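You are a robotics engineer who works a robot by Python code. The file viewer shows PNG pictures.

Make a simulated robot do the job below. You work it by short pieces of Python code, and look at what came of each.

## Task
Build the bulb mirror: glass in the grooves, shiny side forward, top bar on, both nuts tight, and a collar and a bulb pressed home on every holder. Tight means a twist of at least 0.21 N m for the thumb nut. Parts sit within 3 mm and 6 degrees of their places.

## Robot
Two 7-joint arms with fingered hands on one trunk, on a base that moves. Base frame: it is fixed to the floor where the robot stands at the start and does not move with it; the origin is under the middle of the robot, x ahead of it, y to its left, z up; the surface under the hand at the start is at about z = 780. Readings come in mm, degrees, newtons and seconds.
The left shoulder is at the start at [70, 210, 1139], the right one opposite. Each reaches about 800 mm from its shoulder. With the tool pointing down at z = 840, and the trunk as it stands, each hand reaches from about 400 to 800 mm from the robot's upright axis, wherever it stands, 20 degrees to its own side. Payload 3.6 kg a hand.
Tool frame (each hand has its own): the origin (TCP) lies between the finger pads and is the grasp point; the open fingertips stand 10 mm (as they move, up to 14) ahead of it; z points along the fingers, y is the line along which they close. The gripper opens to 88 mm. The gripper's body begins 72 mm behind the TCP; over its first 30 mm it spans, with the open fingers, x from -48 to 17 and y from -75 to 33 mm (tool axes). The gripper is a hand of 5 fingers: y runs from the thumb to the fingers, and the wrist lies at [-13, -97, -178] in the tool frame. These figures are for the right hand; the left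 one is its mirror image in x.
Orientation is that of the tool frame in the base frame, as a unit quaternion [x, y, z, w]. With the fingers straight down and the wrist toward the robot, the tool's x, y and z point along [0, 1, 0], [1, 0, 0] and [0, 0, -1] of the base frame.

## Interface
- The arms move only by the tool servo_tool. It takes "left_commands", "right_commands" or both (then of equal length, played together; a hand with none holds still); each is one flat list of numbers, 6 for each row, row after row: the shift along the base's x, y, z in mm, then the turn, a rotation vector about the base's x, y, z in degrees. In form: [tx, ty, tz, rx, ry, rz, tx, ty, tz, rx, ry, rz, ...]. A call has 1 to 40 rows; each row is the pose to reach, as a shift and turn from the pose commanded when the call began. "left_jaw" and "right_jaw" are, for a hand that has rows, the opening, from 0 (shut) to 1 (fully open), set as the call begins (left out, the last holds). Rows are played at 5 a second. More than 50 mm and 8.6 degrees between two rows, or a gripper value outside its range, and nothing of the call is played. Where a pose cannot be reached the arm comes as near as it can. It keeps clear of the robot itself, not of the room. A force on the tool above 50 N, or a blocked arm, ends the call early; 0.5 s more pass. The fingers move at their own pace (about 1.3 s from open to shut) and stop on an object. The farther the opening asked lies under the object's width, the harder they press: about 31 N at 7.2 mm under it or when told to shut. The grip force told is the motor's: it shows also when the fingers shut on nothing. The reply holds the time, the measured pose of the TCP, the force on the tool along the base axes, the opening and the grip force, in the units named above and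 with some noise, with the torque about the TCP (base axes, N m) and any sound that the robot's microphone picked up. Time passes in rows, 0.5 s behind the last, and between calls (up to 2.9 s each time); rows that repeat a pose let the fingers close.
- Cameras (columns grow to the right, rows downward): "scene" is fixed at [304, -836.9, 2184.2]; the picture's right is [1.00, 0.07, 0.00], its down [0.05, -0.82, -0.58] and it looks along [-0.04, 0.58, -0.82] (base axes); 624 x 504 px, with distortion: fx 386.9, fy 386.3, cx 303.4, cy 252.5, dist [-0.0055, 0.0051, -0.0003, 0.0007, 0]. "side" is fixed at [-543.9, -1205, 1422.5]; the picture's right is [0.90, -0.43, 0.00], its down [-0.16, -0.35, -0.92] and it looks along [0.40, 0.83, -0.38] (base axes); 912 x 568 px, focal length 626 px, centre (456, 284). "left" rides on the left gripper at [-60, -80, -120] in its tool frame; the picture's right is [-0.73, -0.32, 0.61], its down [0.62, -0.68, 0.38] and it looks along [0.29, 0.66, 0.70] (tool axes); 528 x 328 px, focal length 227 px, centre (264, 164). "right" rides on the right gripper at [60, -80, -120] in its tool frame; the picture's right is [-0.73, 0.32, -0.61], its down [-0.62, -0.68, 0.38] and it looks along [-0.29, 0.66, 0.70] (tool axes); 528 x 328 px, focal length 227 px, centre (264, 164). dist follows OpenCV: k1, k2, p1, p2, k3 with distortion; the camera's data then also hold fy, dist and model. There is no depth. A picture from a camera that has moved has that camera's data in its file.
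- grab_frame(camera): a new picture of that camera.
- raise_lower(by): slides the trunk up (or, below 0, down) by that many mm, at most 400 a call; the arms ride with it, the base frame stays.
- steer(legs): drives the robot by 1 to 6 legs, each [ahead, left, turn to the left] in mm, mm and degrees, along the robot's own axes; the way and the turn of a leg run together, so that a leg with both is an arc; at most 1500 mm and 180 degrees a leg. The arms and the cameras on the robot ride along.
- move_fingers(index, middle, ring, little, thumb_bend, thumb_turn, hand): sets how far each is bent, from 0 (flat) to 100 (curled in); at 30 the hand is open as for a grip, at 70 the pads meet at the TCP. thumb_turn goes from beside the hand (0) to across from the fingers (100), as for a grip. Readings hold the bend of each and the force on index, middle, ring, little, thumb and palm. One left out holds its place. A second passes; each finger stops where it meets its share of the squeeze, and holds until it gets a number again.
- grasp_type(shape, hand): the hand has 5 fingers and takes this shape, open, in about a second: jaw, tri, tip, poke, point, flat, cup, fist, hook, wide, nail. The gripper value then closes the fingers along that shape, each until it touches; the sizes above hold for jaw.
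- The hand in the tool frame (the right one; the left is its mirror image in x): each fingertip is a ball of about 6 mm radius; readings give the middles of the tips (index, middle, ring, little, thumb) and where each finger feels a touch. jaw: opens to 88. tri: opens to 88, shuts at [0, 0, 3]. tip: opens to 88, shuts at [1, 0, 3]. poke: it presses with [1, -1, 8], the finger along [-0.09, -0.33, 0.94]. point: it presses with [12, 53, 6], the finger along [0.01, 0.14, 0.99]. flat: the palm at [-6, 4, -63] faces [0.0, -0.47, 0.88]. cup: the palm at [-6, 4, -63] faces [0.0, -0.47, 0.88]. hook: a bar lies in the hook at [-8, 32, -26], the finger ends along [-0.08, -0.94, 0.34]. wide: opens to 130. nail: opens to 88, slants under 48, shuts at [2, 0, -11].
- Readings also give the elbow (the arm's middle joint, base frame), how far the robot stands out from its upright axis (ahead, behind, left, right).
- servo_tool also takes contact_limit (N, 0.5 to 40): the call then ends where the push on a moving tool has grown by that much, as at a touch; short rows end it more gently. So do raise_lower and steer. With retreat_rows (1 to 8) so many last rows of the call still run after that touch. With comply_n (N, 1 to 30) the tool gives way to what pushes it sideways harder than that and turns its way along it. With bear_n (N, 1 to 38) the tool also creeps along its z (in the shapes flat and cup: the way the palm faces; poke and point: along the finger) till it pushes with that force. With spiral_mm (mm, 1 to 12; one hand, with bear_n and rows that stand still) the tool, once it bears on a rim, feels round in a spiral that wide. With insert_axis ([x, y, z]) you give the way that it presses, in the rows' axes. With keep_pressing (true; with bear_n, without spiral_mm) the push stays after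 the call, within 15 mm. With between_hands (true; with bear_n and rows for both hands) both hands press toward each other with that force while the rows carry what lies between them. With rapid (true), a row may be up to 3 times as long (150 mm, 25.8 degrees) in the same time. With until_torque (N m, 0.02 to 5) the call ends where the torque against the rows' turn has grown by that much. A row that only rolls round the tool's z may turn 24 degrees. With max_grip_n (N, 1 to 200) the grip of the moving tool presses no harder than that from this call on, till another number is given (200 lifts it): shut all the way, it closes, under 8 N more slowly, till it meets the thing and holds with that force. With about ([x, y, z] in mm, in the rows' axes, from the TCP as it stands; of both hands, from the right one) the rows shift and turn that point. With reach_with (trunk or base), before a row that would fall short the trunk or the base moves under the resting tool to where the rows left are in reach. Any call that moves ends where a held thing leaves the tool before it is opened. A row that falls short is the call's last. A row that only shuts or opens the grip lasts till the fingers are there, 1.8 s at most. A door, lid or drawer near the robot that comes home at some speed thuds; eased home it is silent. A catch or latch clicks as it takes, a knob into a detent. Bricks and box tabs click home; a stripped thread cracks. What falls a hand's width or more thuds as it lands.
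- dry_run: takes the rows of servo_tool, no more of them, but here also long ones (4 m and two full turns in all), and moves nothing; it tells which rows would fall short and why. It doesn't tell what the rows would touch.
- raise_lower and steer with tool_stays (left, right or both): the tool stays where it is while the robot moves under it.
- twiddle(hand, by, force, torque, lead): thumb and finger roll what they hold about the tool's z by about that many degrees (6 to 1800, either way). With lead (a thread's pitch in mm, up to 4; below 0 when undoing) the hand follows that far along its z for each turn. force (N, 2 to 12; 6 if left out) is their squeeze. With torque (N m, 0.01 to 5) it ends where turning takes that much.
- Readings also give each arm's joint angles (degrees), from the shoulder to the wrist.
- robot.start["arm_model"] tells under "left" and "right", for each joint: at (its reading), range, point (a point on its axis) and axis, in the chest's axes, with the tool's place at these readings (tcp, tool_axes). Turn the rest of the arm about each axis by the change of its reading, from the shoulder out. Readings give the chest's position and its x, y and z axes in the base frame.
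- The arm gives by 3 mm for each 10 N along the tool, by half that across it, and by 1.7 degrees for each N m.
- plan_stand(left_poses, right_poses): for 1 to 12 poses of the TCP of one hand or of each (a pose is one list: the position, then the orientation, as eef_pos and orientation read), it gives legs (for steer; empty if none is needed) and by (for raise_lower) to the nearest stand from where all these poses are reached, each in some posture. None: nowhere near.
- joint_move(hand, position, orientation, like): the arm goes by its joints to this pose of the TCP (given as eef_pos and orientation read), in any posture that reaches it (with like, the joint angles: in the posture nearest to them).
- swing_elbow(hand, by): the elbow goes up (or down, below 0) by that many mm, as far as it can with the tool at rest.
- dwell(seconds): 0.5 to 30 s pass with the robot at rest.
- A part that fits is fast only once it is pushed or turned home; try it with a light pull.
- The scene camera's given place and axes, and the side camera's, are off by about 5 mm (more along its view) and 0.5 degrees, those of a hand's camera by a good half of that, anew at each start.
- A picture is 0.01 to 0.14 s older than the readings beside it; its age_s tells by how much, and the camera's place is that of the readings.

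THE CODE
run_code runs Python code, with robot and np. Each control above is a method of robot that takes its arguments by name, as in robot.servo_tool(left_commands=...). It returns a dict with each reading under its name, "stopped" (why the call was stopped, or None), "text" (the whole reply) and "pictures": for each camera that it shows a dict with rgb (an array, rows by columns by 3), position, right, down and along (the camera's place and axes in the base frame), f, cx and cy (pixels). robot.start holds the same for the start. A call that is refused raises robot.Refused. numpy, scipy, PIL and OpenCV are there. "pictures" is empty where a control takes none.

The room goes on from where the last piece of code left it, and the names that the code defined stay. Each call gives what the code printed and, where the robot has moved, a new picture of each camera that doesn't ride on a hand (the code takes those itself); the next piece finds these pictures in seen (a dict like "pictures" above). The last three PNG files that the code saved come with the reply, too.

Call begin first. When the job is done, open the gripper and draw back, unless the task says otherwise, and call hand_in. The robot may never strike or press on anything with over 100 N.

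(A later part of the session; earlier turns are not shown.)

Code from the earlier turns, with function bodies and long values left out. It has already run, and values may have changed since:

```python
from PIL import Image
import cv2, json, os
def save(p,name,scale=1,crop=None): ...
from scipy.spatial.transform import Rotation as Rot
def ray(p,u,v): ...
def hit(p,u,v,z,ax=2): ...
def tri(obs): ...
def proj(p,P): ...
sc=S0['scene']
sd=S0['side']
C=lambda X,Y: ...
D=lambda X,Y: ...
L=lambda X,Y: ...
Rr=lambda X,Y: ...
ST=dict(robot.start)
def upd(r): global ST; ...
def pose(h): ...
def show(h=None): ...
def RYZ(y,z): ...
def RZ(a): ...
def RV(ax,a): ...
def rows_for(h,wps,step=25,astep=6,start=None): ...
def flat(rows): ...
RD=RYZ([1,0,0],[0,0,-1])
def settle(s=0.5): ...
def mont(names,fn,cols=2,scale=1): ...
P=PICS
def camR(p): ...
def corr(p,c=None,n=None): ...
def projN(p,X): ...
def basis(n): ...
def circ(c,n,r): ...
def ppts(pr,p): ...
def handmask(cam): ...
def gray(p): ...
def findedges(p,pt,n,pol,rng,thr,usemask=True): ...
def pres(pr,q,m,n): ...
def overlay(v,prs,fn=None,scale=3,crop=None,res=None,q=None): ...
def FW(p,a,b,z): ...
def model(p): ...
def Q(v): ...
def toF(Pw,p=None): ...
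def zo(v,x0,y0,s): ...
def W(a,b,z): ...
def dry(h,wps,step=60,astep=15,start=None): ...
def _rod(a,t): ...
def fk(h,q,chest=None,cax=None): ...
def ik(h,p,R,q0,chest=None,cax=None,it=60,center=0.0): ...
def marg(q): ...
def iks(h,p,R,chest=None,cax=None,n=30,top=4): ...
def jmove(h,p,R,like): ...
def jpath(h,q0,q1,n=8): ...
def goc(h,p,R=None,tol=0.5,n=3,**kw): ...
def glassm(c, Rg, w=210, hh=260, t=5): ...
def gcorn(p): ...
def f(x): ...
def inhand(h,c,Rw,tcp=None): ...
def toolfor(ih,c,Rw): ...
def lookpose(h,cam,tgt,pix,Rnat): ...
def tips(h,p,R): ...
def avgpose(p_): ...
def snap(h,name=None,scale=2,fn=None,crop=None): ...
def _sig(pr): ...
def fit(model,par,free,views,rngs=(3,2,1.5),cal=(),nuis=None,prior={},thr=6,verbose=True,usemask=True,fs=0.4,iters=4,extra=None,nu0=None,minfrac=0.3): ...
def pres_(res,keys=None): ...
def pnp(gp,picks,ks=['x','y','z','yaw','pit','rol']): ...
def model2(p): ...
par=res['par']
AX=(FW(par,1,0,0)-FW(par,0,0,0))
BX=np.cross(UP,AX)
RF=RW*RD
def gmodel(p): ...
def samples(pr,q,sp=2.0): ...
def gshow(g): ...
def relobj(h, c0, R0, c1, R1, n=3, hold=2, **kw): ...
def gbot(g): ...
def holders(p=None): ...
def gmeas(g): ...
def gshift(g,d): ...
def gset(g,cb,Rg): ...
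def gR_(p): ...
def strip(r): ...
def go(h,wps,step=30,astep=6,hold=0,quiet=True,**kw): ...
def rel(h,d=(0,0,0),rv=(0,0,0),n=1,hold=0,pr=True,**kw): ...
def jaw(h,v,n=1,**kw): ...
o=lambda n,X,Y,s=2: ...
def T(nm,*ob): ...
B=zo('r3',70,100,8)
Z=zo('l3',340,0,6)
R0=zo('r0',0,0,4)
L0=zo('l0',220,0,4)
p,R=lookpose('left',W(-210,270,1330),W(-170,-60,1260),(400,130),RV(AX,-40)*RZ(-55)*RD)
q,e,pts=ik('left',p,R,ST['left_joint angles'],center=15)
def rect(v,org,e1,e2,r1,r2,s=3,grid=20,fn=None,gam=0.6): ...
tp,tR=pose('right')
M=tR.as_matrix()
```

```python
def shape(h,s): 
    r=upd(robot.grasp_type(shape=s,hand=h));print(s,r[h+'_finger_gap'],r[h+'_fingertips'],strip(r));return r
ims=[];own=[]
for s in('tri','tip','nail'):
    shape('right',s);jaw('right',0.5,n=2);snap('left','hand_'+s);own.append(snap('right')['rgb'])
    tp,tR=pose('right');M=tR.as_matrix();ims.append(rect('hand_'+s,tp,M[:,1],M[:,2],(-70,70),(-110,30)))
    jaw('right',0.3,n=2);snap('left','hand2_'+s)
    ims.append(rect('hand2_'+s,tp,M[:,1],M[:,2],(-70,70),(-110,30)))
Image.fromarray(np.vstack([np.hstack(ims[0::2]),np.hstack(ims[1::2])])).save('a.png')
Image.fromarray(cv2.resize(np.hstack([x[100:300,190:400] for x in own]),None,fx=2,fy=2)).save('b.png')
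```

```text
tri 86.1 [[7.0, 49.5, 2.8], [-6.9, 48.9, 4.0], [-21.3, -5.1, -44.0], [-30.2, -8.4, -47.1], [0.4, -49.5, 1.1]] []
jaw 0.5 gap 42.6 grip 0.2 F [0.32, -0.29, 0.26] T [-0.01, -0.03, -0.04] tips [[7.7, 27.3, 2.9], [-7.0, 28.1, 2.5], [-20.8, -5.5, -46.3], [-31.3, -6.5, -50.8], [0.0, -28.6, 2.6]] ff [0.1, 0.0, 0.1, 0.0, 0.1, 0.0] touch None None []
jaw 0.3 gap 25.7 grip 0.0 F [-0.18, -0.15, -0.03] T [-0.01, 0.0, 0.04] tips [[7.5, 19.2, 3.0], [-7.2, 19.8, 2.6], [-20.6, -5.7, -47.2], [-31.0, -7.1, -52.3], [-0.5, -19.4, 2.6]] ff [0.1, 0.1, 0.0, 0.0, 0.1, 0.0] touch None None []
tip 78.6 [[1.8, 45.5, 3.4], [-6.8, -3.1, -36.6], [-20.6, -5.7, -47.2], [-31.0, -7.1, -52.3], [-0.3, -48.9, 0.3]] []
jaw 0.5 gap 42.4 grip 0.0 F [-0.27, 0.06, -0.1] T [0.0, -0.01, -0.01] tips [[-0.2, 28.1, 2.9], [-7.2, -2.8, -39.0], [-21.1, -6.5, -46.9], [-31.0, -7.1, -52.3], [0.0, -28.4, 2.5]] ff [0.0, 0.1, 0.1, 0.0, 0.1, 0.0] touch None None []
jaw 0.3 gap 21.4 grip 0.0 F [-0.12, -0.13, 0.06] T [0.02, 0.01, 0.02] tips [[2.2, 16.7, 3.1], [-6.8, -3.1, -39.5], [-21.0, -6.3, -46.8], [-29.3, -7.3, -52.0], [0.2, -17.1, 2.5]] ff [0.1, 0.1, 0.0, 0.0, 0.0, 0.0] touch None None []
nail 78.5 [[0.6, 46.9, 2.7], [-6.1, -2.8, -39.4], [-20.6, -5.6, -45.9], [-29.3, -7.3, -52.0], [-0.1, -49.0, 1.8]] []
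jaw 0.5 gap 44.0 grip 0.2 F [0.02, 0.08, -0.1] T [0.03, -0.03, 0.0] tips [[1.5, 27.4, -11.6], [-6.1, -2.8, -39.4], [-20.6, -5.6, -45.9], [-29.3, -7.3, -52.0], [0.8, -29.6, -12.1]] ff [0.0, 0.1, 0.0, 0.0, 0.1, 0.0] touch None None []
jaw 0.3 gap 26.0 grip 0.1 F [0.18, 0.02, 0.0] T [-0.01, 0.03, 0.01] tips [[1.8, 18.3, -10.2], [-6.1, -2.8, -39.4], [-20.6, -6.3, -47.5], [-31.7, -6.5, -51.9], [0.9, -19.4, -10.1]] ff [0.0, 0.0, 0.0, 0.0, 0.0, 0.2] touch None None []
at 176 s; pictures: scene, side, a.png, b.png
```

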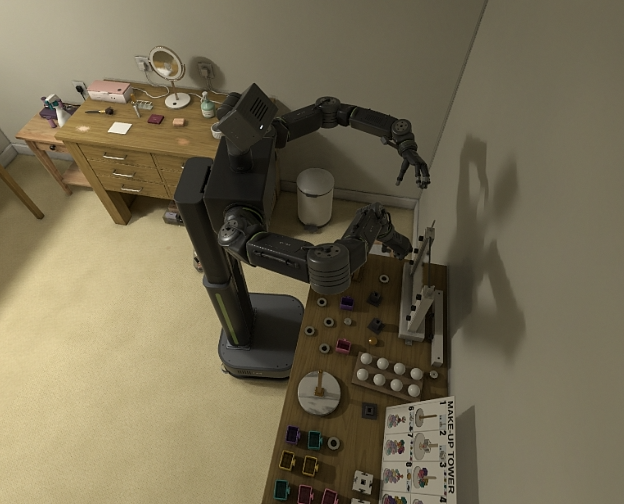

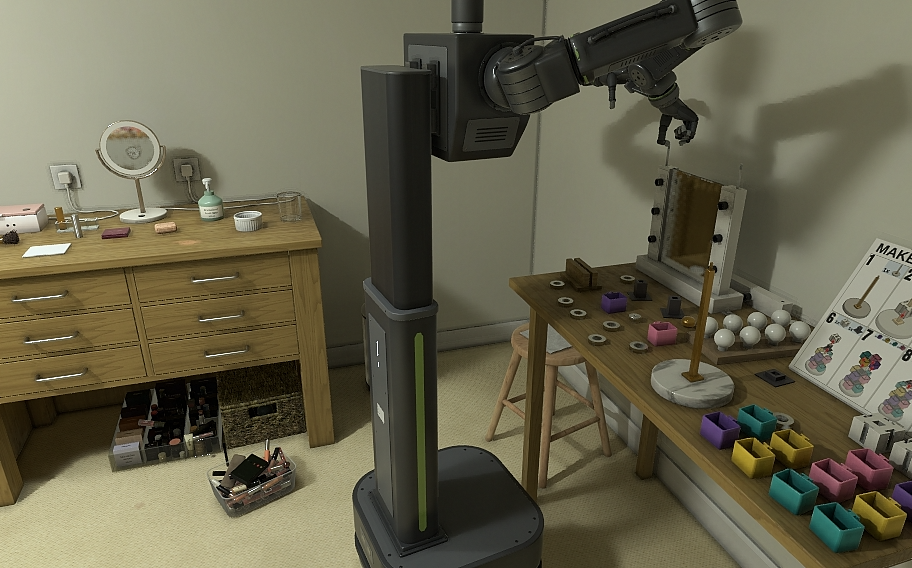

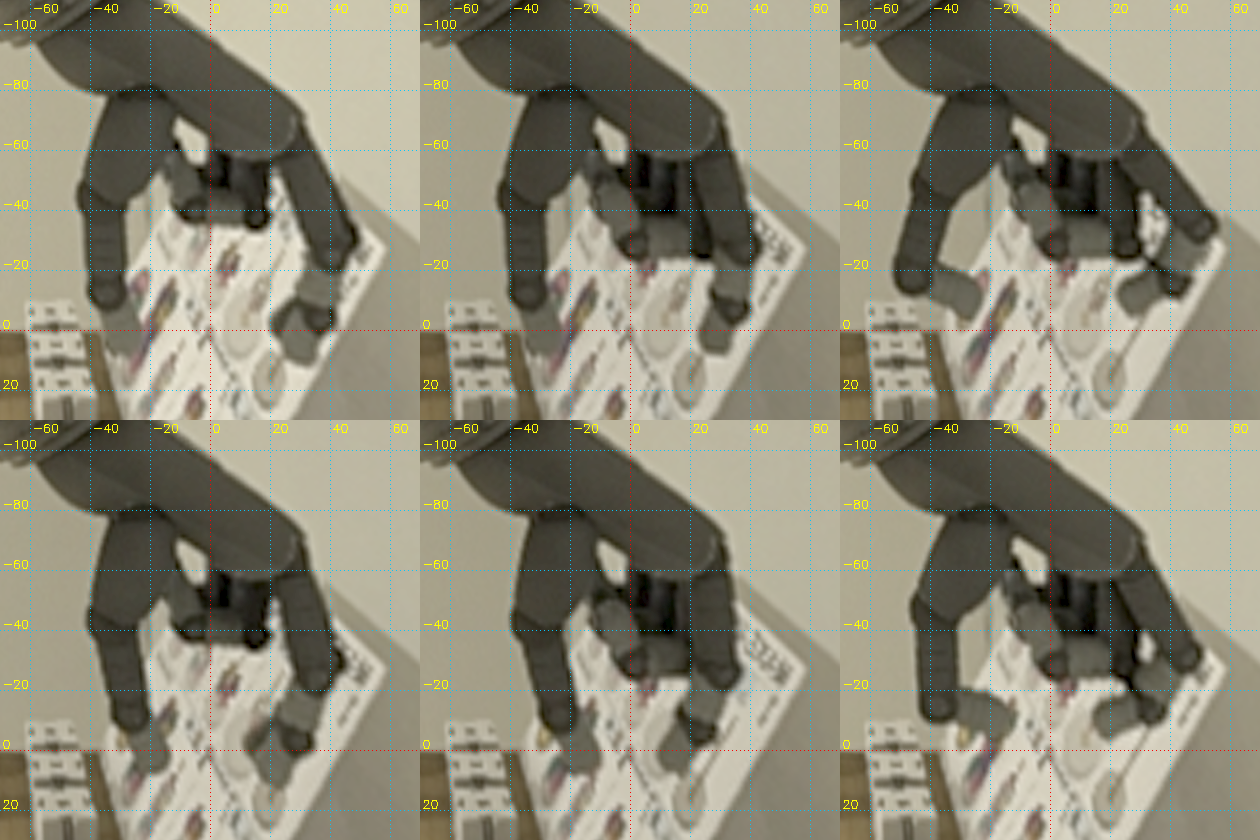

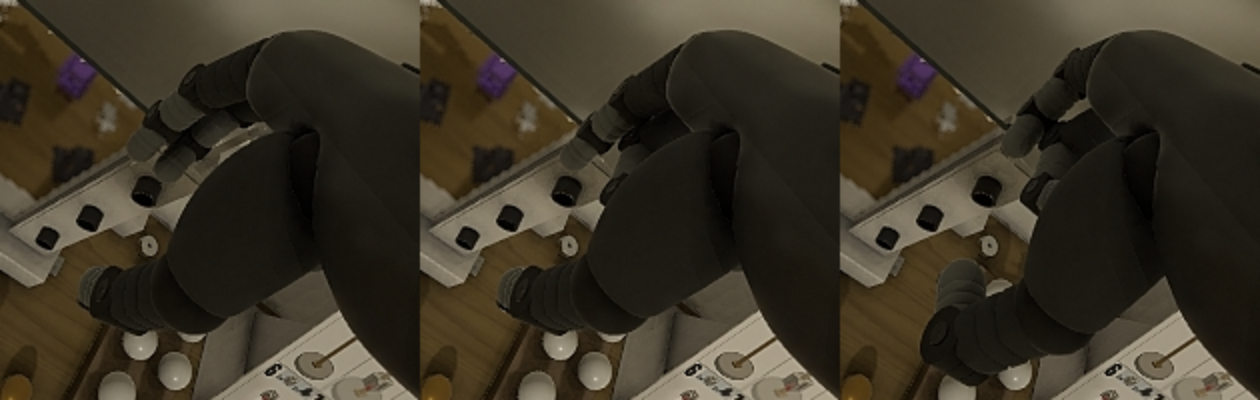

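```python
# obstacles as boxes in frame coordinates (a,b,z)
OBS={'table':([-408,-1200,740],[143,207,781]),'wall':([151,-1500,0],[300,1500,2500]),'fbase':([-45,-166,780],[48,166,820]),
'postR':([-17,-150,820],[14,-100,1081]),'postL':([-17,100,820],[14,150,1081]),'glass':([-3,-106,820],[4,106,1081]),'studR':([-4,-139,1080],[4,-131,1140]),'studL':([-4,131,1080],[4,139,1140]),
'holdR':([-31,-135,870],[-14,-115,1050]),'holdL':([-31,115,870],[-14,135,1050]),
'tray':([-192,-400,780],[59,-258,796]),'bulbs':([-181,-387,796],[46,-267,845]),'rod':([-299,-430,780],[-279,-410,1030]),'tbase':([-370,-500,780],[-210,-340,805]),
'poster1':([-65,-900,780],[150,-430,870]),'poster2':([-20,-900,870],[150,-430,960]),'poster3':([30,-900,960],[150,-430,1050]),
'sp1':([-158,-165,780],[-98,-104,828]),'sp2':([-175,-48,780],[-115,12,828]),'gold':([-151,-217,780],[-119,-185,806]),'stand':([-275,50,780],[-205,180,826])}
for nm,ob in(('purple',[o('l0',908,458),o('l1',910,476),o('r6',613-528,508-328,1)]),('pink',[o('r0',147,472),o('r1',147,490),o('r6',704-528,551-328,1)])): 
    X=toF(T(nm,*ob));OBS[nm]=([X[0]-30,X[1]-30,780],[X[0]+30,X[1]+30,822])
print('leg',hit(sd,531,497,0),'base corners',hit(sc,302,300,200),hit(sc,222,370,100))
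def toFN(X):
    t=np.radians(par['th']);d=np.atleast_2d(X)-[par['ox'],par['oy'],0];return np.c_[d[:,0]*np.cos(t)+d[:,1]*np.sin(t),-d[:,0]*np.sin(t)+d[:,1]*np.cos(t),d[:,2]]
HS=np.array([[-13,-53,-120,36],[-13,-72,-145,36],[-13,-97,-178,52],[-13,-50,-175,12],[62,-88,-126,21],[40,-75,-130,14],[0,-30,-95,18],[-26,-30,-95,18],[4,-8,-85,14],[-14,-8,-85,14],[-34,-8,-85,14],[6,18,-70,13],[-14,18,-70,13],[-36,18,-70,13],[2,-27,-65,16]],float)
def handsph(h,p,R,gap=40,shp='tri'):
    g=gap/2;S=[list(x) for x in HS]
    S+=[[0,-36,-45,9],[0,-g-14,-12,7.5],[0,-g-6,2.6,6]]
    xs={'jaw':[6,-9,-23,-36],'tri':[7,-7],'tip':[1]}[shp]
    for x in xs: S+=[[x,g+21,-32,8],[x,g+13,-8,7],[x,g+6,3 if x>-30 else -10,6]]
    if shp!='jaw': S+=[[-22,12,-45,10],[-36,12,-45,10]]
    S=np.array(S,float)
    if h=='left': S[:,0]*=-1
    return np.c_[R.apply(S[:,:3])+p,S[:,3]]
def armsph(pts):
    S=[[*(pts[1]*(1-t)+pts[3]*t),58] for t in np.linspace(0,1,7)]+[[*(pts[3]*(1-t)+pts[5]*t),62-12*t] for t in np.linspace(0,1,8)]
    return np.array(S)
def clear(S,skip=()):
    X=toFN(S[:,:3]);best={}
    for k,(lo,hi) in OBS.items():
        if k in skip: continue
        d=np.linalg.norm(np.maximum(0,np.maximum(np.array(lo)-X,X-np.array(hi))),axis=1)-S[:,3];i=d.argmin();best[k]=(round(float(d[i])),int(i))
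    return sorted(best.items(),key=lambda x:x[1][0])[:3]
def RT(yaw=0,tb=0,ta=0): return RV(AX,ta)*RV(BX,tb)*RZ(yaw)*RF
poses={'nutB':(W(92,-285,794),RT(-25),38,'tri'),'bar1':(W(96,-200,815),RT(0,0,15),44,'jaw'),'bar2':(W(96,-195,812),RT(0,0,20),44,'jaw'),'up':(W(80,-200,1190),RT(0,0,20),28,'jaw'),'place':(W(0,0,1112),RT(0,0,20),28,'jaw')}
for k,(p,R,g,s) in poses.items(): print(k,R.as_matrix()[:,2],clear(handsph('right',p,R,g,s)))
for ch in([5,0,1140],[70,-50,1200],[100,-80,1200],[100,-80,1300]):
    print(ch)
    for k,(p,R,g,s) in poses.items():
        q,e,pts=ik('right',p,R,[90,30,-110,60,80,-50,30],chest=ch,center=20);print('  ',k,np.round(q),round(e),'m',round(marg(q)),np.round(toF(pts[3])),clear(armsph(pts))[:2])
```

```text
purple [-253.   -66.8  815.7] [1.5 1.4 2.5]
pink [-239.5 -248.6  804.1] [2.2 1.5 3.7]
leg [371.4 151.7   0. ] base corners [226.2 224.3 200. ] [-182.6 -179.1  100. ]
nutB [ 0.  0. -1.] [('tray', (3, 16)), ('table', (4, 20)), ('bulbs', (4, 15))]
bar1 [ 0.   0.3 -1. ] [('postR', (2, 4)), ('wall', (4, 24)), ('table', (19, 26))]
bar2 [ 0.   0.3 -0.9] [('wall', (4, 24)), ('postR', (9, 4)), ('table', (14, 26))]
up [ 0.   0.3 -0.9] [('wall', (28, 24)), ('studR', (89, 17)), ('postR', (120, 17))]
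place [ 0.   0.3 -0.9] [('glass', (20, 26)), ('postR', (63, 28)), ('studR', (66, 13))]
[5, 0, 1140]
   nutB [ 75.  23. -98.  24.  68. -43.  50.] 0 m 22 [-280. -269. 1060.] [('postR', (56, 14)), ('holdR', (71, 13))]
   bar1 [ 74.  25. -89.  28.  97. -36.  10.] 0 m 26 [-282. -281. 1061.] [('postR', (58, 14)), ('rod', (71, 7))]
   bar2 [ 72.  24. -84.  24. 104. -36.   2.] 0 m 22 [-282. -274. 1054.] [('postR', (68, 14)), ('rod', (76, 7))]
   up [ 115.   24. -107.   23.  118.  -69.   13.] 0 m 12 [-293. -275. 1255.] [('wall', (118, 14)), ('studR', (193, 12))]
   place [ 117.   25. -110.   74.   93.  -54.   66.] 0 m 27 [-298. -285. 1262.] [('studR', (124, 14)), ('postR', (161, 14))]
[70, -50, 1200]
   nutB [  72.   35. -104.   59.   46.  -49.   84.] 0 m 32 [-231. -373. 1110.] [('rod', (39, 7)), ('postR', (56, 14))]
   bar1 [ 70.  37. -96.  61.  64. -29.  53.] 0 m 51 [-237. -381. 1106.] [('rod', (29, 7)), ('postR', (58, 14))]
   bar2 [ 68.  37. -95.  59.  72. -25.  48.] 0 m 52 [-240. -382. 1099.] [('rod', (22, 7)), ('postR', (68, 14))]
   up [ 119.   45. -109.   76.  100.  -56.   45.] 0 m 25 [-265. -421. 1309.] [('wall', (118, 14)), ('rod', (192, 3))]
   place [ 116.   26. -112.   94.   78.  -53.   91.] 0 m 28 [-226. -332. 1317.] [('studR', (124, 14)), ('postR', (161, 14))]
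[100, -80, 1200]
   nutB [  74.   37. -108.   71.   42.  -54.   94.] 0 m 27 [-200. -411. 1119.] [('rod', (52, 5)), ('postR', (56, 14))]
   bar1 [ 70.  40. -98.  73.  50. -33.  70.] 0 m 48 [-209. -421. 1108.] [('rod', (40, 5)), ('postR', (58, 14))]
   bar2 [ 68.  40. -97.  72.  53. -28.  69.] 0 m 50 [-213. -424. 1102.] [('rod', (34, 5)), ('postR', (68, 14))]
   up [ 123.   46. -111.   86.   96.  -57.   55.] 0 m 24 [-242. -456. 1316.] [('wall', (118, 14)), ('rod', (181, 3))]
   place [ 119.   23. -113.   99.   76.  -54.   99.] 0 m 27 [-196. -342. 1333.] [('studR', (124, 14)), ('postR', (161, 14))]
[100, -80, 1300]
   nutB [  59.   26. -100.   47.   35.  -43.   91.] 0 m 38 [-212. -359. 1146.] [('postR', (56, 14)), ('holdR', (71, 14))]
   bar1 [ 58.  29. -96.  51.  51. -20.  64.] 0 m 49 [-214. -370. 1150.] [('postR', (58, 14)), ('holdR', (74, 14))]
   bar2 [ 58.  28. -97.  49.  61. -15.  57.] 0 m 47 [-216. -369. 1145.] [('postR', (68, 14)), ('rod', (76, 7))]
   up [ 108.   51. -106.   93.   81.  -51.   63.] 0 m 30 [-232. -471. 1359.] [('wall', (118, 14)), ('studR', (202, 14))]
   place [ 105.   24. -113.  101.   58.  -54.  108.] 0 m 27 [-172. -342. 1363.] [('studR', (124, 14)), ('postR', (161, 14))]
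at 176 s; pictures: none, as the robot has not moved
```

```python
go('left',([440,400,1250],RZ(0)*RD))
shape('right','tri')
go('right',(W(-200,-230,1190),RT(0)))
r=upd(robot.steer(legs=[[45,-25,8]]));print(r['stopped'],strip(r));settle()
snap('right','r23',2,'a.png');show()
def locate(v,keys=None,nuis=(3,0.3),rngs=(4,2,1.2)):
    m=lambda p:{k:x for k,x in model(par).items() if keys is None or k in keys}
    rr=fit(m,{},[],[v],rngs=rngs,nuis=nuis,verbose=False);print('nu',np.round(rr['nu'][v],2).tolist(),'sig',np.round(rr['sigx'],2).tolist(),'n',sum(map(len,rr['rs'])),round(float(np.median(np.abs(np.concatenate(rr['rs'])))),2));return rr
rr=locate('r23');rr=locate('r23',nuis=(0.6,0.06))
```

```text
tri 78.9 [[7.3, 47.6, 3.4], [-7.4, 46.0, 2.8], [-21.7, -5.8, -46.4], [-28.9, -6.8, -51.7], [1.2, -48.8, 1.9]] []
None []
left p [ 426.1  433.5 1250.7] y [0.99, 0.14, -0.004] z [-0.005, 0.004, -1.0] F [0.1, 0.1, 0.2] T [0.04, 0.03, 0.02] gap 87.8 grip 0.1
   q [98.8, 92.9, -80.9, 120.3, 81.2, -73.1, 28.8] elbow [55.9, 501.6, 1346.3] ff [0.0, 0.0, 0.0, 0.0, 0.1, 0.0]
right p [ 520.8 -231.5 1190. ] y [1.0, 0.006, 0.0] z [-0.0, 0.006, -1.0] F [0.4, 0.1, -0.3] T [0.01, 0.01, 0.01] gap 81.8 grip 0.0
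   q [132.4, 74.7, -129.7, 135.5, 63.2, -69.6, 72.8] elbow [276.1, -495.0, 1397.9] ff [0.0, 0.0, 0.0, 0.0, 0.0, 0.0]
   stopped: None t 186.4 base [45.5, -23.7, 7.8] chest [48.4, -21.2, 1340.8]
nu [0.15, 0.62, -0.21, -0.05, 0.07, -0.04] sig [0.62, 0.55, 0.26, 0.06, 0.07, 0.04] n 402 0.08
nu [-0.17, 0.19, -0.27, -0.01, 0.04, -0.02] sig [0.34, 0.33, 0.22, 0.03, 0.04, 0.03] n 402 0.08
at 187 s; pictures: scene, side, a.png
```

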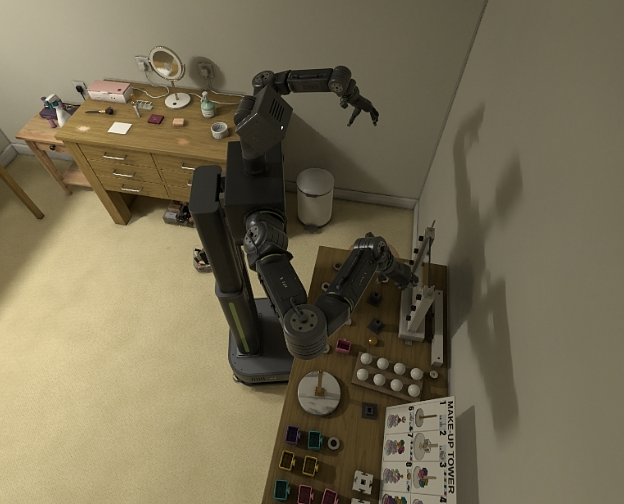

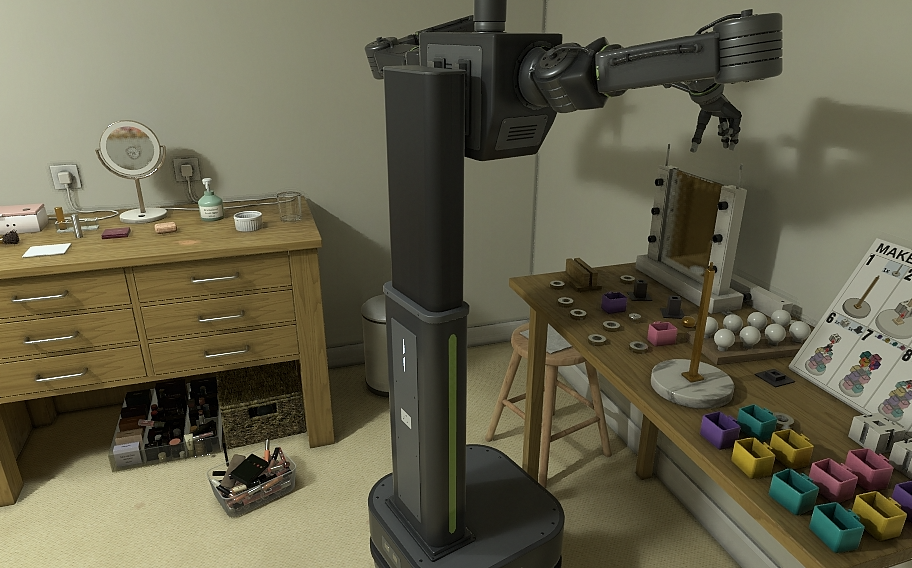

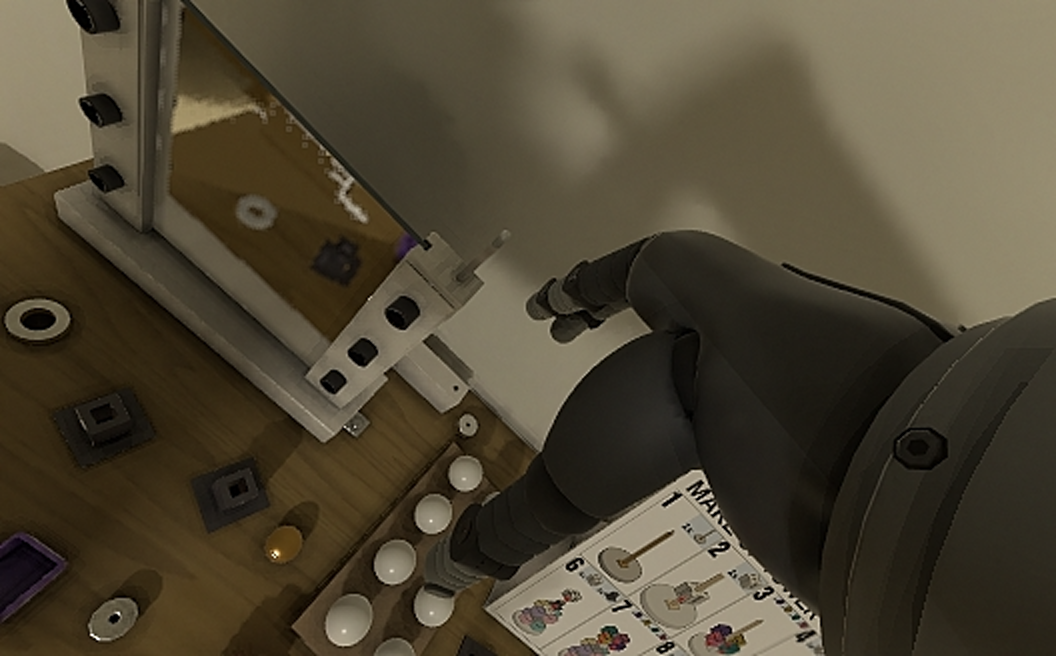

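```python
def chk(h,shp=None):
    p,R=pose(h);pts=fk(h,ST[h+'_joint angles'])[2];shp=shp or ST[h+'_shape'];shp=shp if shp in('jaw','tri','tip') else 'tip'
    print(h,'pF',toF(p),'q',np.round(ST[h+'_joint angles']),'elbF',np.round(toF(pts[3])),'arm',clear(armsph(pts))[:2],'hand',clear(handsph(h,p,R,ST[h+'_finger_gap'],shp)))
def pathchk(h,wps,gap=44,shp='tri',skip=()):
    p,R=pose(h);q=np.array(ST[h+'_joint angles']);worst=[];wa=[];mm=99
    for row in rows_for(h,wps,20,6):
        pp=p+row[:3];RR=Rot.from_rotvec(np.radians(row[3:]))*R
        q,e,pts=ik(h,pp,RR,q,center=4,it=14);mm=min(mm,marg(q) if e<5 else -e)
        c=clear(handsph(h,pp,RR,gap,shp),skip)[0];worst.append((c[1][0],c[0],c[1][1],np.round(toF(pp)).tolist()));c=clear(armsph(pts),skip)[0];wa.append((c[1][0],c[0],c[1][1]))
    print('path hand',min(worst),'arm',min(wa),'margin',round(mm),'q end',np.round(q));return min(min(worst)[0],min(wa)[0])
upd(robot.raise_lower(by=-80,tool_stays='both'))
wps=[(W(60,-300,1150),RT(-25)),(W(85,-288,900),None)]
pathchk('right',wps);dry('right',wps+[(W(92,-285,793),None)])
go('right',wps[:1],jaw=0.46);chk('right')
go('right',(W(85,-288,980),None));chk('right')
go('right',wps[1:]);chk('right');settle();snap('right','r24',3,'a.png',(60,80,400,328));
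```

```text
path hand (16, 'wall', 18, [85.0, -288.0, 900.0]) arm (59, 'postR', 14) margin 8 q end [  77.   47. -115.   62.   52.  -42.   87.]
11 ['every row is in reach']
right pF [  60.5 -299.8 1148.9] q [ 119.   61. -126.   88.   68.  -66.   73.] elbF [-282. -420. 1368.] arm [('wall', (136, 14)), ('studR', (180, 14))] hand [('wall', (42, 18)), ('studR', (130, 4)), ('poster3', (142, 23))]
right pF [  84.8 -289.1  979.3] q [  92.   53. -121.   75.   57.  -50.   84.] elbF [-240. -382. 1291.] arm [('studR', (71, 14)), ('postR', (83, 14))] hand [('wall', (18, 18)), ('postR', (34, 4)), ('studR', (42, 4))]
right pF [  84.6 -288.9  899.9] q [  82.   46. -123.   64.   54.  -41.   90.] elbF [-228. -352. 1251.] arm [('postR', (57, 14)), ('studR', (68, 14))] hand [('wall', (18, 18)), ('postR', (28, 4)), ('bulbs', (48, 17))]
at 198 s; pictures: scene, side, a.png
```

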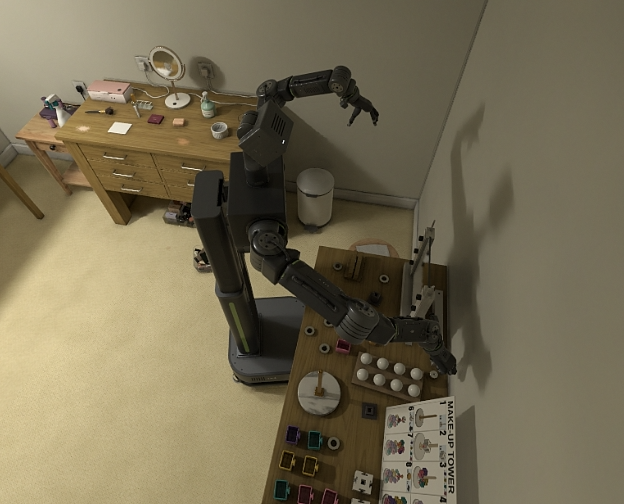

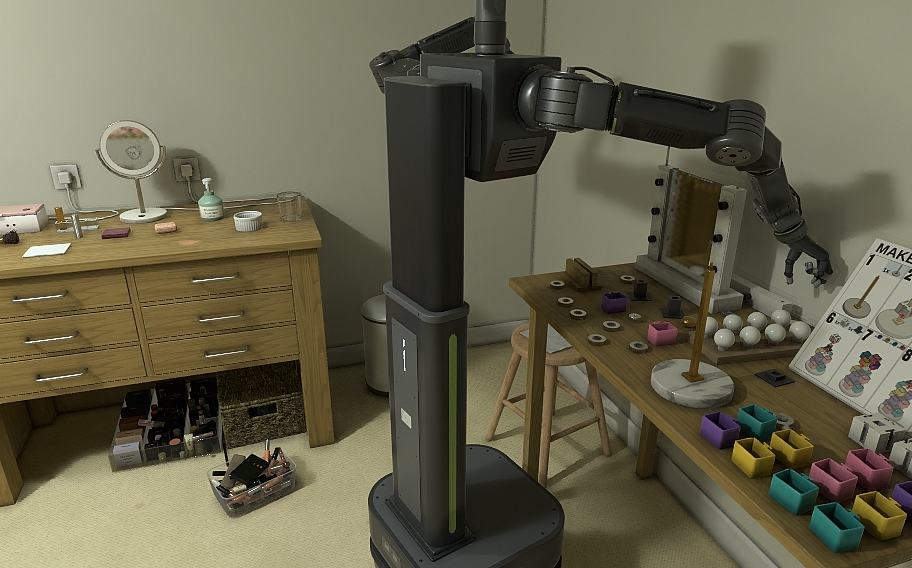

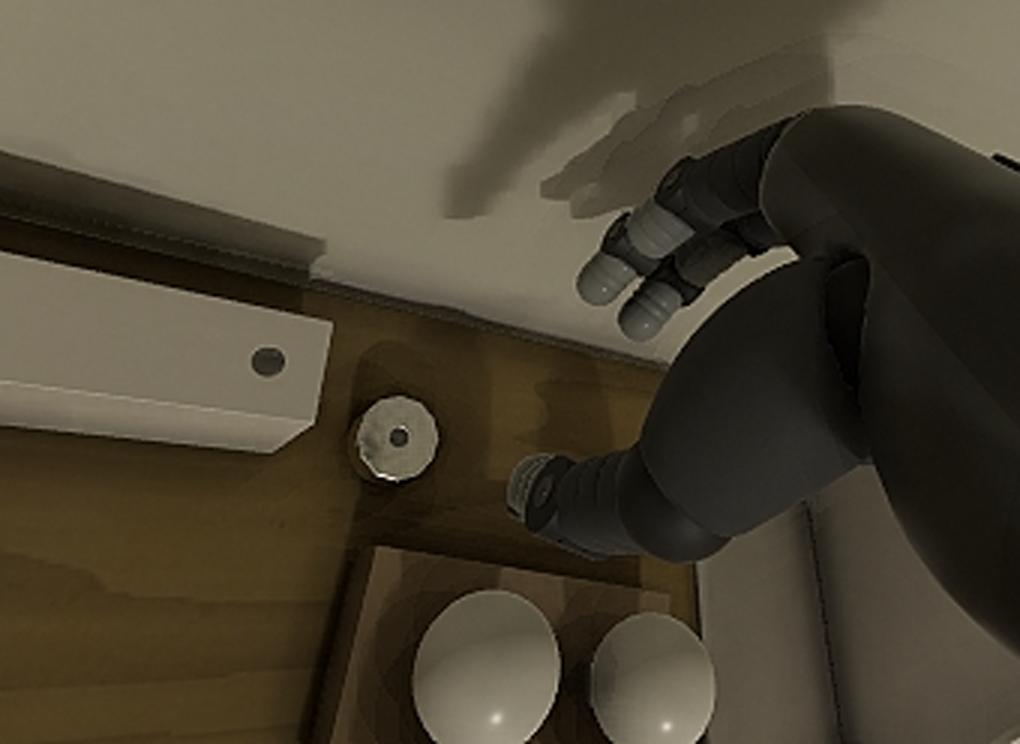

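```python
Z=zo('r24',60,80,3)
print(toF(hit(*Z(399,437),793.6)),toF(hit(*Z(268,361),825.3)),toF(hit(*Z(332,322),825.3)),toF(hit(*Z(315,422),825.3)),toF(hit(*Z(376,546),795)),toF(hit(*Z(271,453),781)))
T('nut',Z(399,437),o('r22',365,542),o('r23',468,425),o('r2',326,384),o('l3',883,77))
nb=hit(*Z(399,437),793.6)
goc('right',nb+[0,0,28],RT(-25),n=1,step=15);chk('right');snap('right','r25',3,'a.png',(60,80,400,328));
print(toF(pose('right')[0]),toF(P['r25']['position']+P['r25']['tcp'][1].apply([-60,80,120])))
```

```text
[  92.1 -285.9  793.6] [ 100.  -235.2  825.3] [ 114.7 -249.7  825.3] [  85.5 -250.2  825.3] [  58.  -282.5  795. ] [  85.  -249.8  781. ]
nut [  91.8 -284.7  794.9] [0.7 0.7 0.5 0.5 0.6]
right pF [  92.6 -285.1  821.9] q [  68.   35. -119.   41.   60.  -31.   85.] elbF [-226. -299. 1184.] arm [('postR', (55, 14)), ('holdR', (70, 14))] hand [('bulbs', (8, 16)), ('wall', (10, 18)), ('tray', (19, 17))]
[  92.6 -285.1  821.9] [  93.2 -285.3  821.9]
at 201 s; pictures: scene, side, a.png
```

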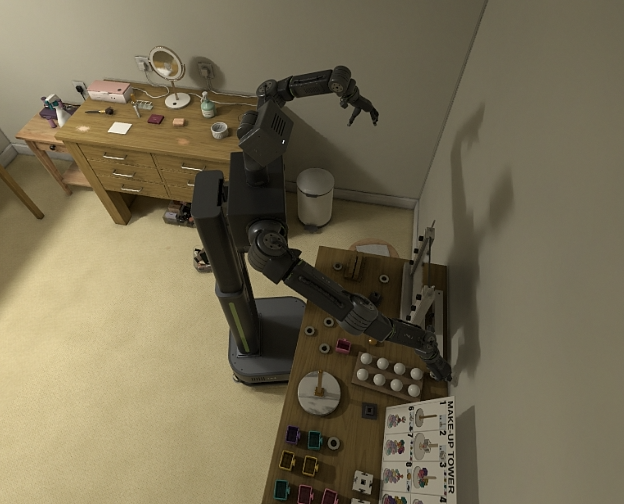

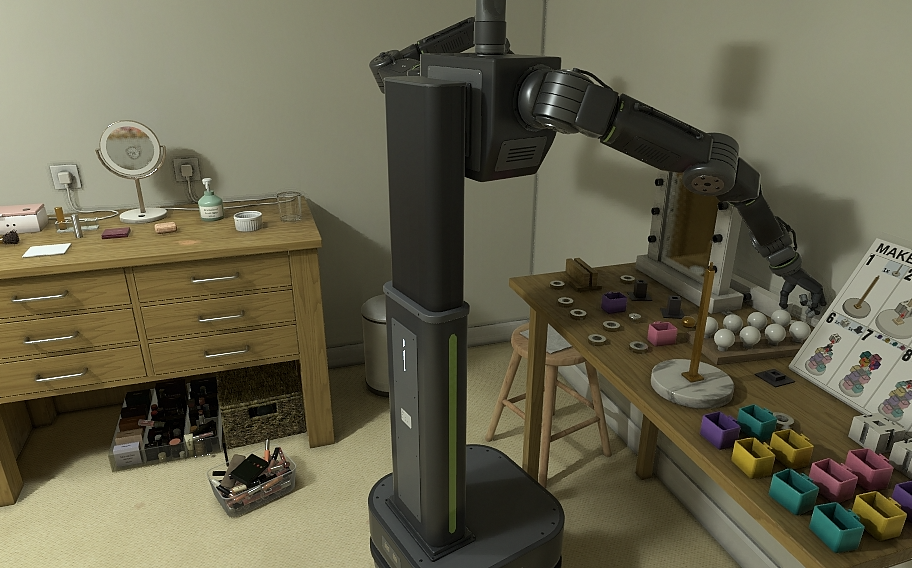

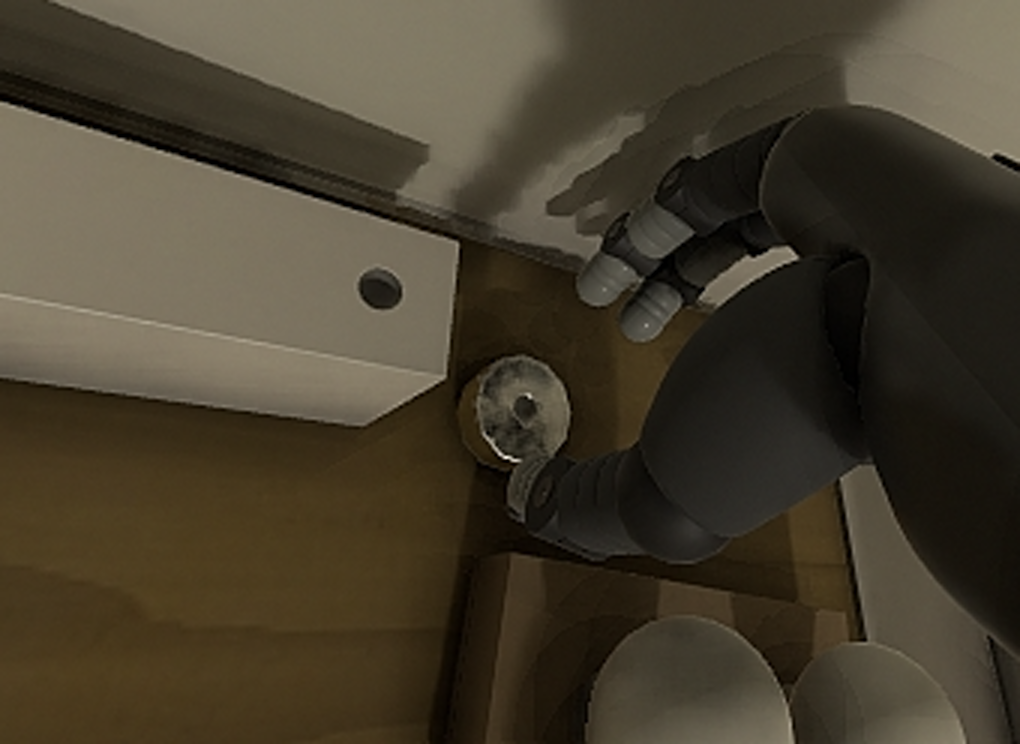

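```python
def tcp(h):
    p_=snap(h);tp,tR=p_['tcp'];return p_['position']-tR.apply([60 if h=='right' else -60,-80,-120])
rel('right',(0,0,-22),n=4,contact_limit=3)
r=rel('right',(0,0,-14),n=14,contact_limit=2);print(toF(tcp('right')),r.get('right_touch'),r['right_fingertips'])
rel('right',(0,0,1.5),hold=1)
snap('right','r26',3,'a.png',(60,80,400,328));
```

```text
pF [  92.9 -285.9  800.7] F [0.3, -0.2, -0.1] T [0.01, 0.01, 0.01] gap 40.1 ff [0.0, 0.1, 0.1, 0.0, 0.0, 0.0] |  []
pF [  93.3 -286.1  789. ] F [-0.2, -0.3, 2.7] T [-0.01, -0.04, 0.01] gap 40.4 ff [1.0, 0.7, 0.0, 0.0, 0.1, 0.0] | stopped in row 13 (right hand): the force on the tool changed by as mu []
[  93.  -286.7  789.7] [[11.5, 26.6, 10.2], [-10.3, 24.6, 9.5], None, None, None] [[6.9, 26.6, 3.2], [-7.4, 26.1, 3.7], [-21.7, -5.8, -46.4], [-31.3, -6.8, -52.1], [-0.4, -27.3, 2.0]]
pF [  93.  -285.3  791.3] F [0.2, -0.1, 0.1] T [-0.03, 0.02, 0.03] gap 40.7 ff [0.0, 0.1, 0.0, 0.1, 0.0, 0.0] |  []
at 206 s; pictures: scene, side, a.png
```

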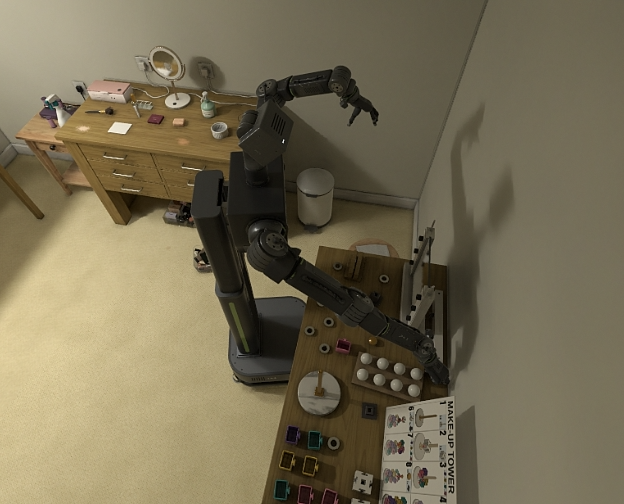

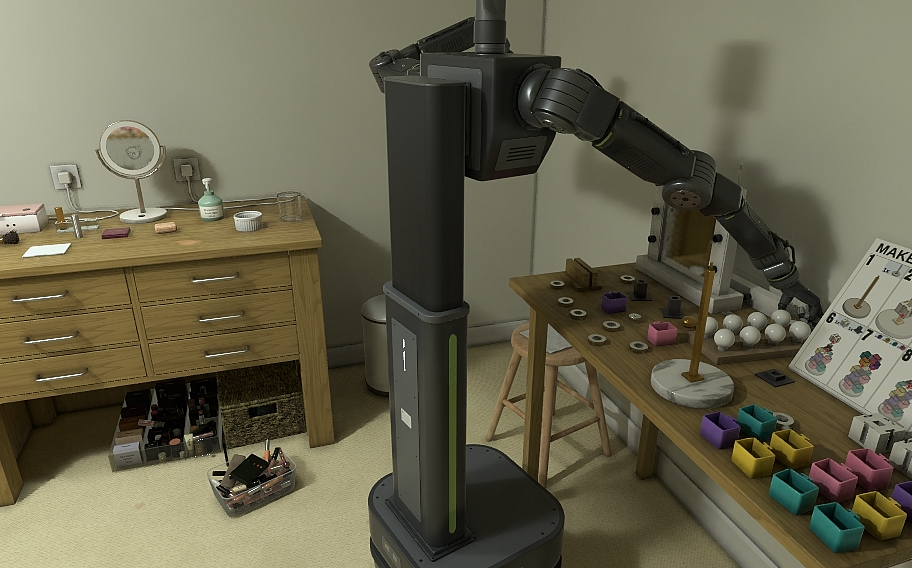

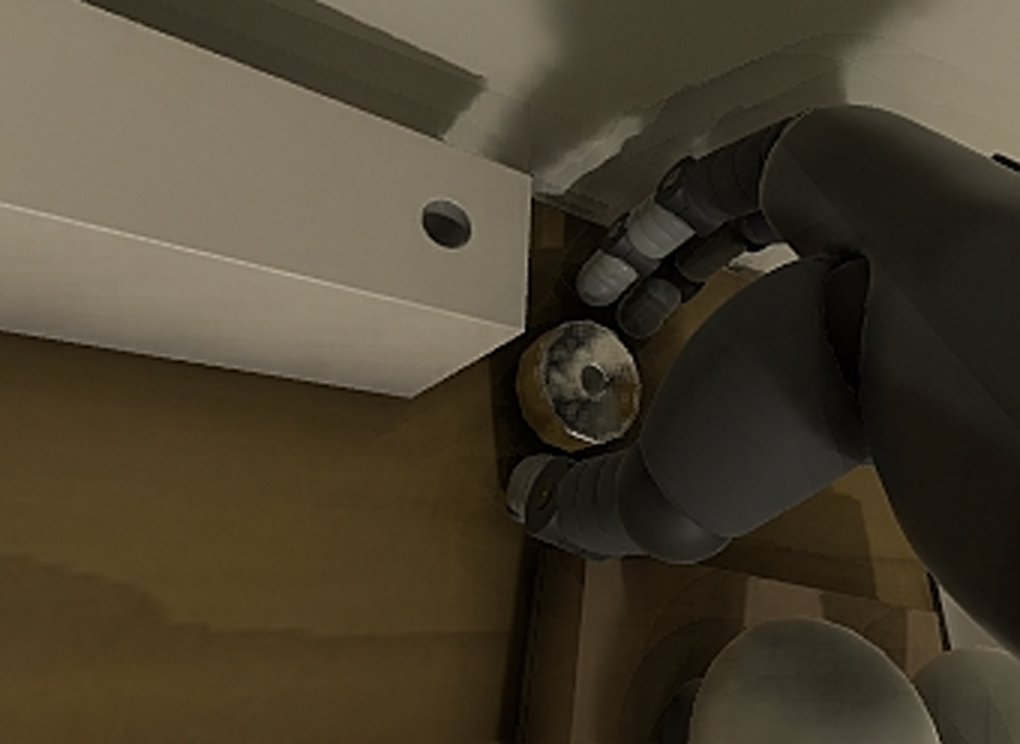

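```python
jaw('right',0.0,n=3,max_grip_n=12)
rel('right',(0,0,70),n=8,hold=1)
snap('right','r27',3,'a.png',(180,140,340,280))
wps=[(W(40,-250,890),RT(-10)),(W(-30,-218,870),RT(0)),(W(-30,-218,805),None)]
pathchk('right',wps,gap=28)
```

```text
jaw 0.0 gap 20.2 grip 8.8 F [0.05, -0.06, 0.05] T [0.0, -0.04, 0.0] tips [[7.8, 14.6, 2.3], [-7.1, 14.1, 2.4], [-21.2, -6.4, -51.6], [-30.2, -6.1, -56.4], [-0.1, -19.3, 2.7]] ff [5.0, 3.3, 0.0, 0.0, 7.9, 0.1] touch [[7.4, 10.8, 2.7], [-5.9, 10.8, 2.8], None, None, [1.4, -15.1, 3.2]] None []
pF [  92.1 -286.1  862.7] F [-0.8, -0.1, -0.5] T [0.01, 0.0, 0.0] gap 20.1 ff [4.6, 3.2, 0.0, 0.1, 7.7, 0.1] |  []
path hand (4, 'bulbs', 25, [-30.0, -218.0, 805.0]) arm (52, 'postR', 14) margin 24 q end [  63.   52. -112.   82.   18.  -37.  100.]
at 210 s; pictures: scene, side, a.png
```

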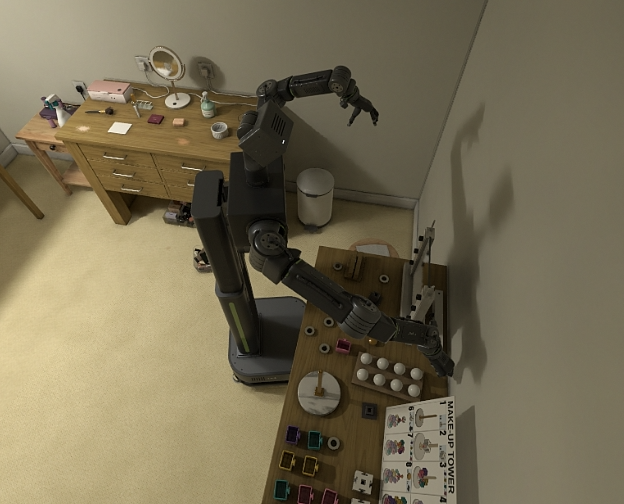

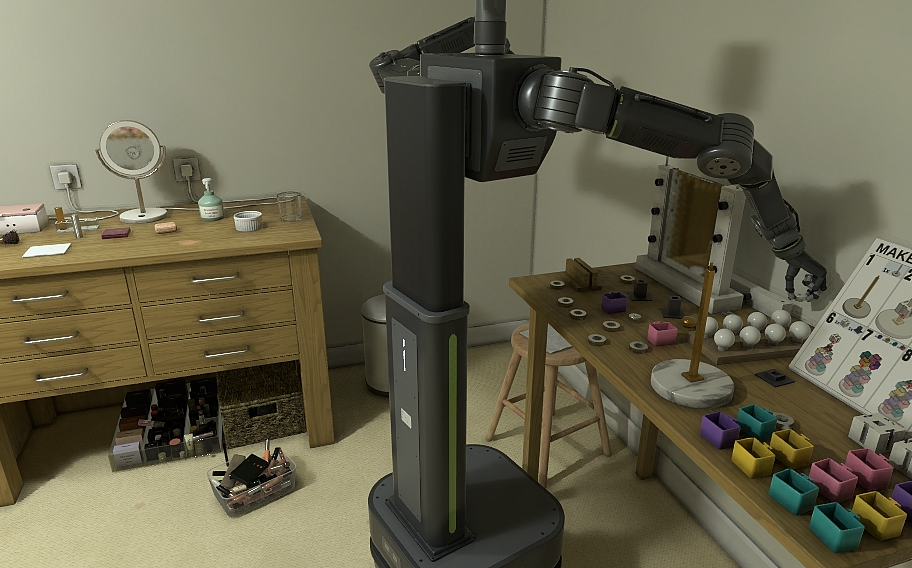

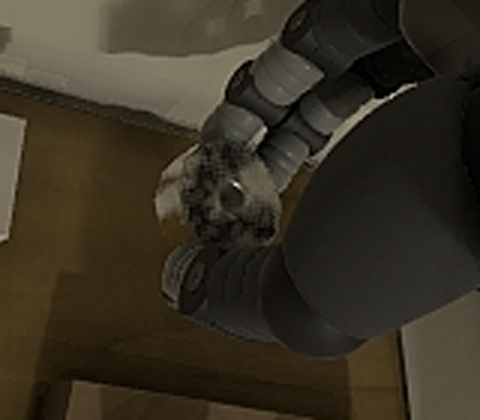

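```python
del OBS['bulbs']
BULB={i:np.array([par['bx%d'%i],par['by%d'%i],par['bz']]) for i in range(1,9)}
SPH={'bulb%d'%i:(BULB[i],20) for i in BULB}
def clear(S,skip=()):
    X=toFN(S[:,:3]);best={}
    for k,(lo,hi) in OBS.items():
        if k in skip: continue
        d=np.linalg.norm(np.maximum(0,np.maximum(np.array(lo)-X,X-np.array(hi))),axis=1)-S[:,3];i=d.argmin();best[k]=(round(float(d[i])),int(i))
    for k,(c,r_) in SPH.items():
        if k in skip: continue
        d=np.linalg.norm(S[:,:3]-c,axis=1)-S[:,3]-r_;i=d.argmin();best[k]=(round(float(d[i])),int(i))
    return sorted(best.items(),key=lambda x:x[1][0])[:3]
wps=[(W(40,-265,890),RT(-10)),(W(-20,-250,890),RT(0)),(W(-35,-217,870),RT(0))]
pathchk('right',wps+[(W(-35,-217,805),None)],gap=28)
go('right',wps,step=20);chk('right')
go('right',(W(-35,-217,802),None),step=15);chk('right')
r=rel('right',(0,0,-14),n=12,contact_limit=2)
jaw('right',0.46,n=2)
rel('right',(0,0,70),n=6,hold=1);snap('right','r28',2,'a.png');
```

```text
path hand (15, 'table', 20, [-35.0, -217.0, 805.0]) arm (58, 'postR', 14) margin 24 q end [  61.   53. -110.   84.   18.  -38.   99.]
right pF [ -35.  -215.8  869.1] q [  76.   58. -119.   96.   24.  -43.   98.] elbF [-264. -405. 1241.] arm [('holdR', (88, 14)), ('postR', (90, 14))] hand [('postR', (47, 11)), ('fbase', (57, 20)), ('holdR', (62, 11))]
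right pF [ -34.3 -217.7  801.4] q [  65.   51. -117.   83.   16.  -37.  105.] elbF [-258. -378. 1200.] arm [('rod', (84, 9)), ('holdR', (89, 14))] hand [('table', (11, 20)), ('bulb3', (23, 25)), ('tray', (27, 23))]
pF [ -35.4 -217.6  791.8] F [0.1, 0.1, -0.7] T [0.0, 0.01, -0.01] gap 20.0 ff [5.9, 2.9, 0.0, 0.1, 8.8, 0.1] | stopped in row 12 (right hand): the force on the tool changed by as mu []
jaw 0.46 gap 40.3 grip 0.0 F [-0.14, 0.18, 0.09] T [-0.01, -0.03, 0.0] tips [[6.6, 25.9, 3.7], [-6.9, 26.1, 2.4], [-20.7, -6.4, -47.3], [-31.0, -7.2, -53.2], [-0.2, -27.0, 1.5]] ff [0.0, 0.0, 0.0, 0.0, 0.0, 0.1] touch None None []
pF [ -34.6 -217.9  860.8] F [-0.4, 0.2, -0.4] T [-0.01, 0.02, -0.01] gap 40.4 ff [0.0, 0.0, 0.1, 0.1, 0.0, 0.0] |  []
at 221 s; pictures: scene, side, a.png
```

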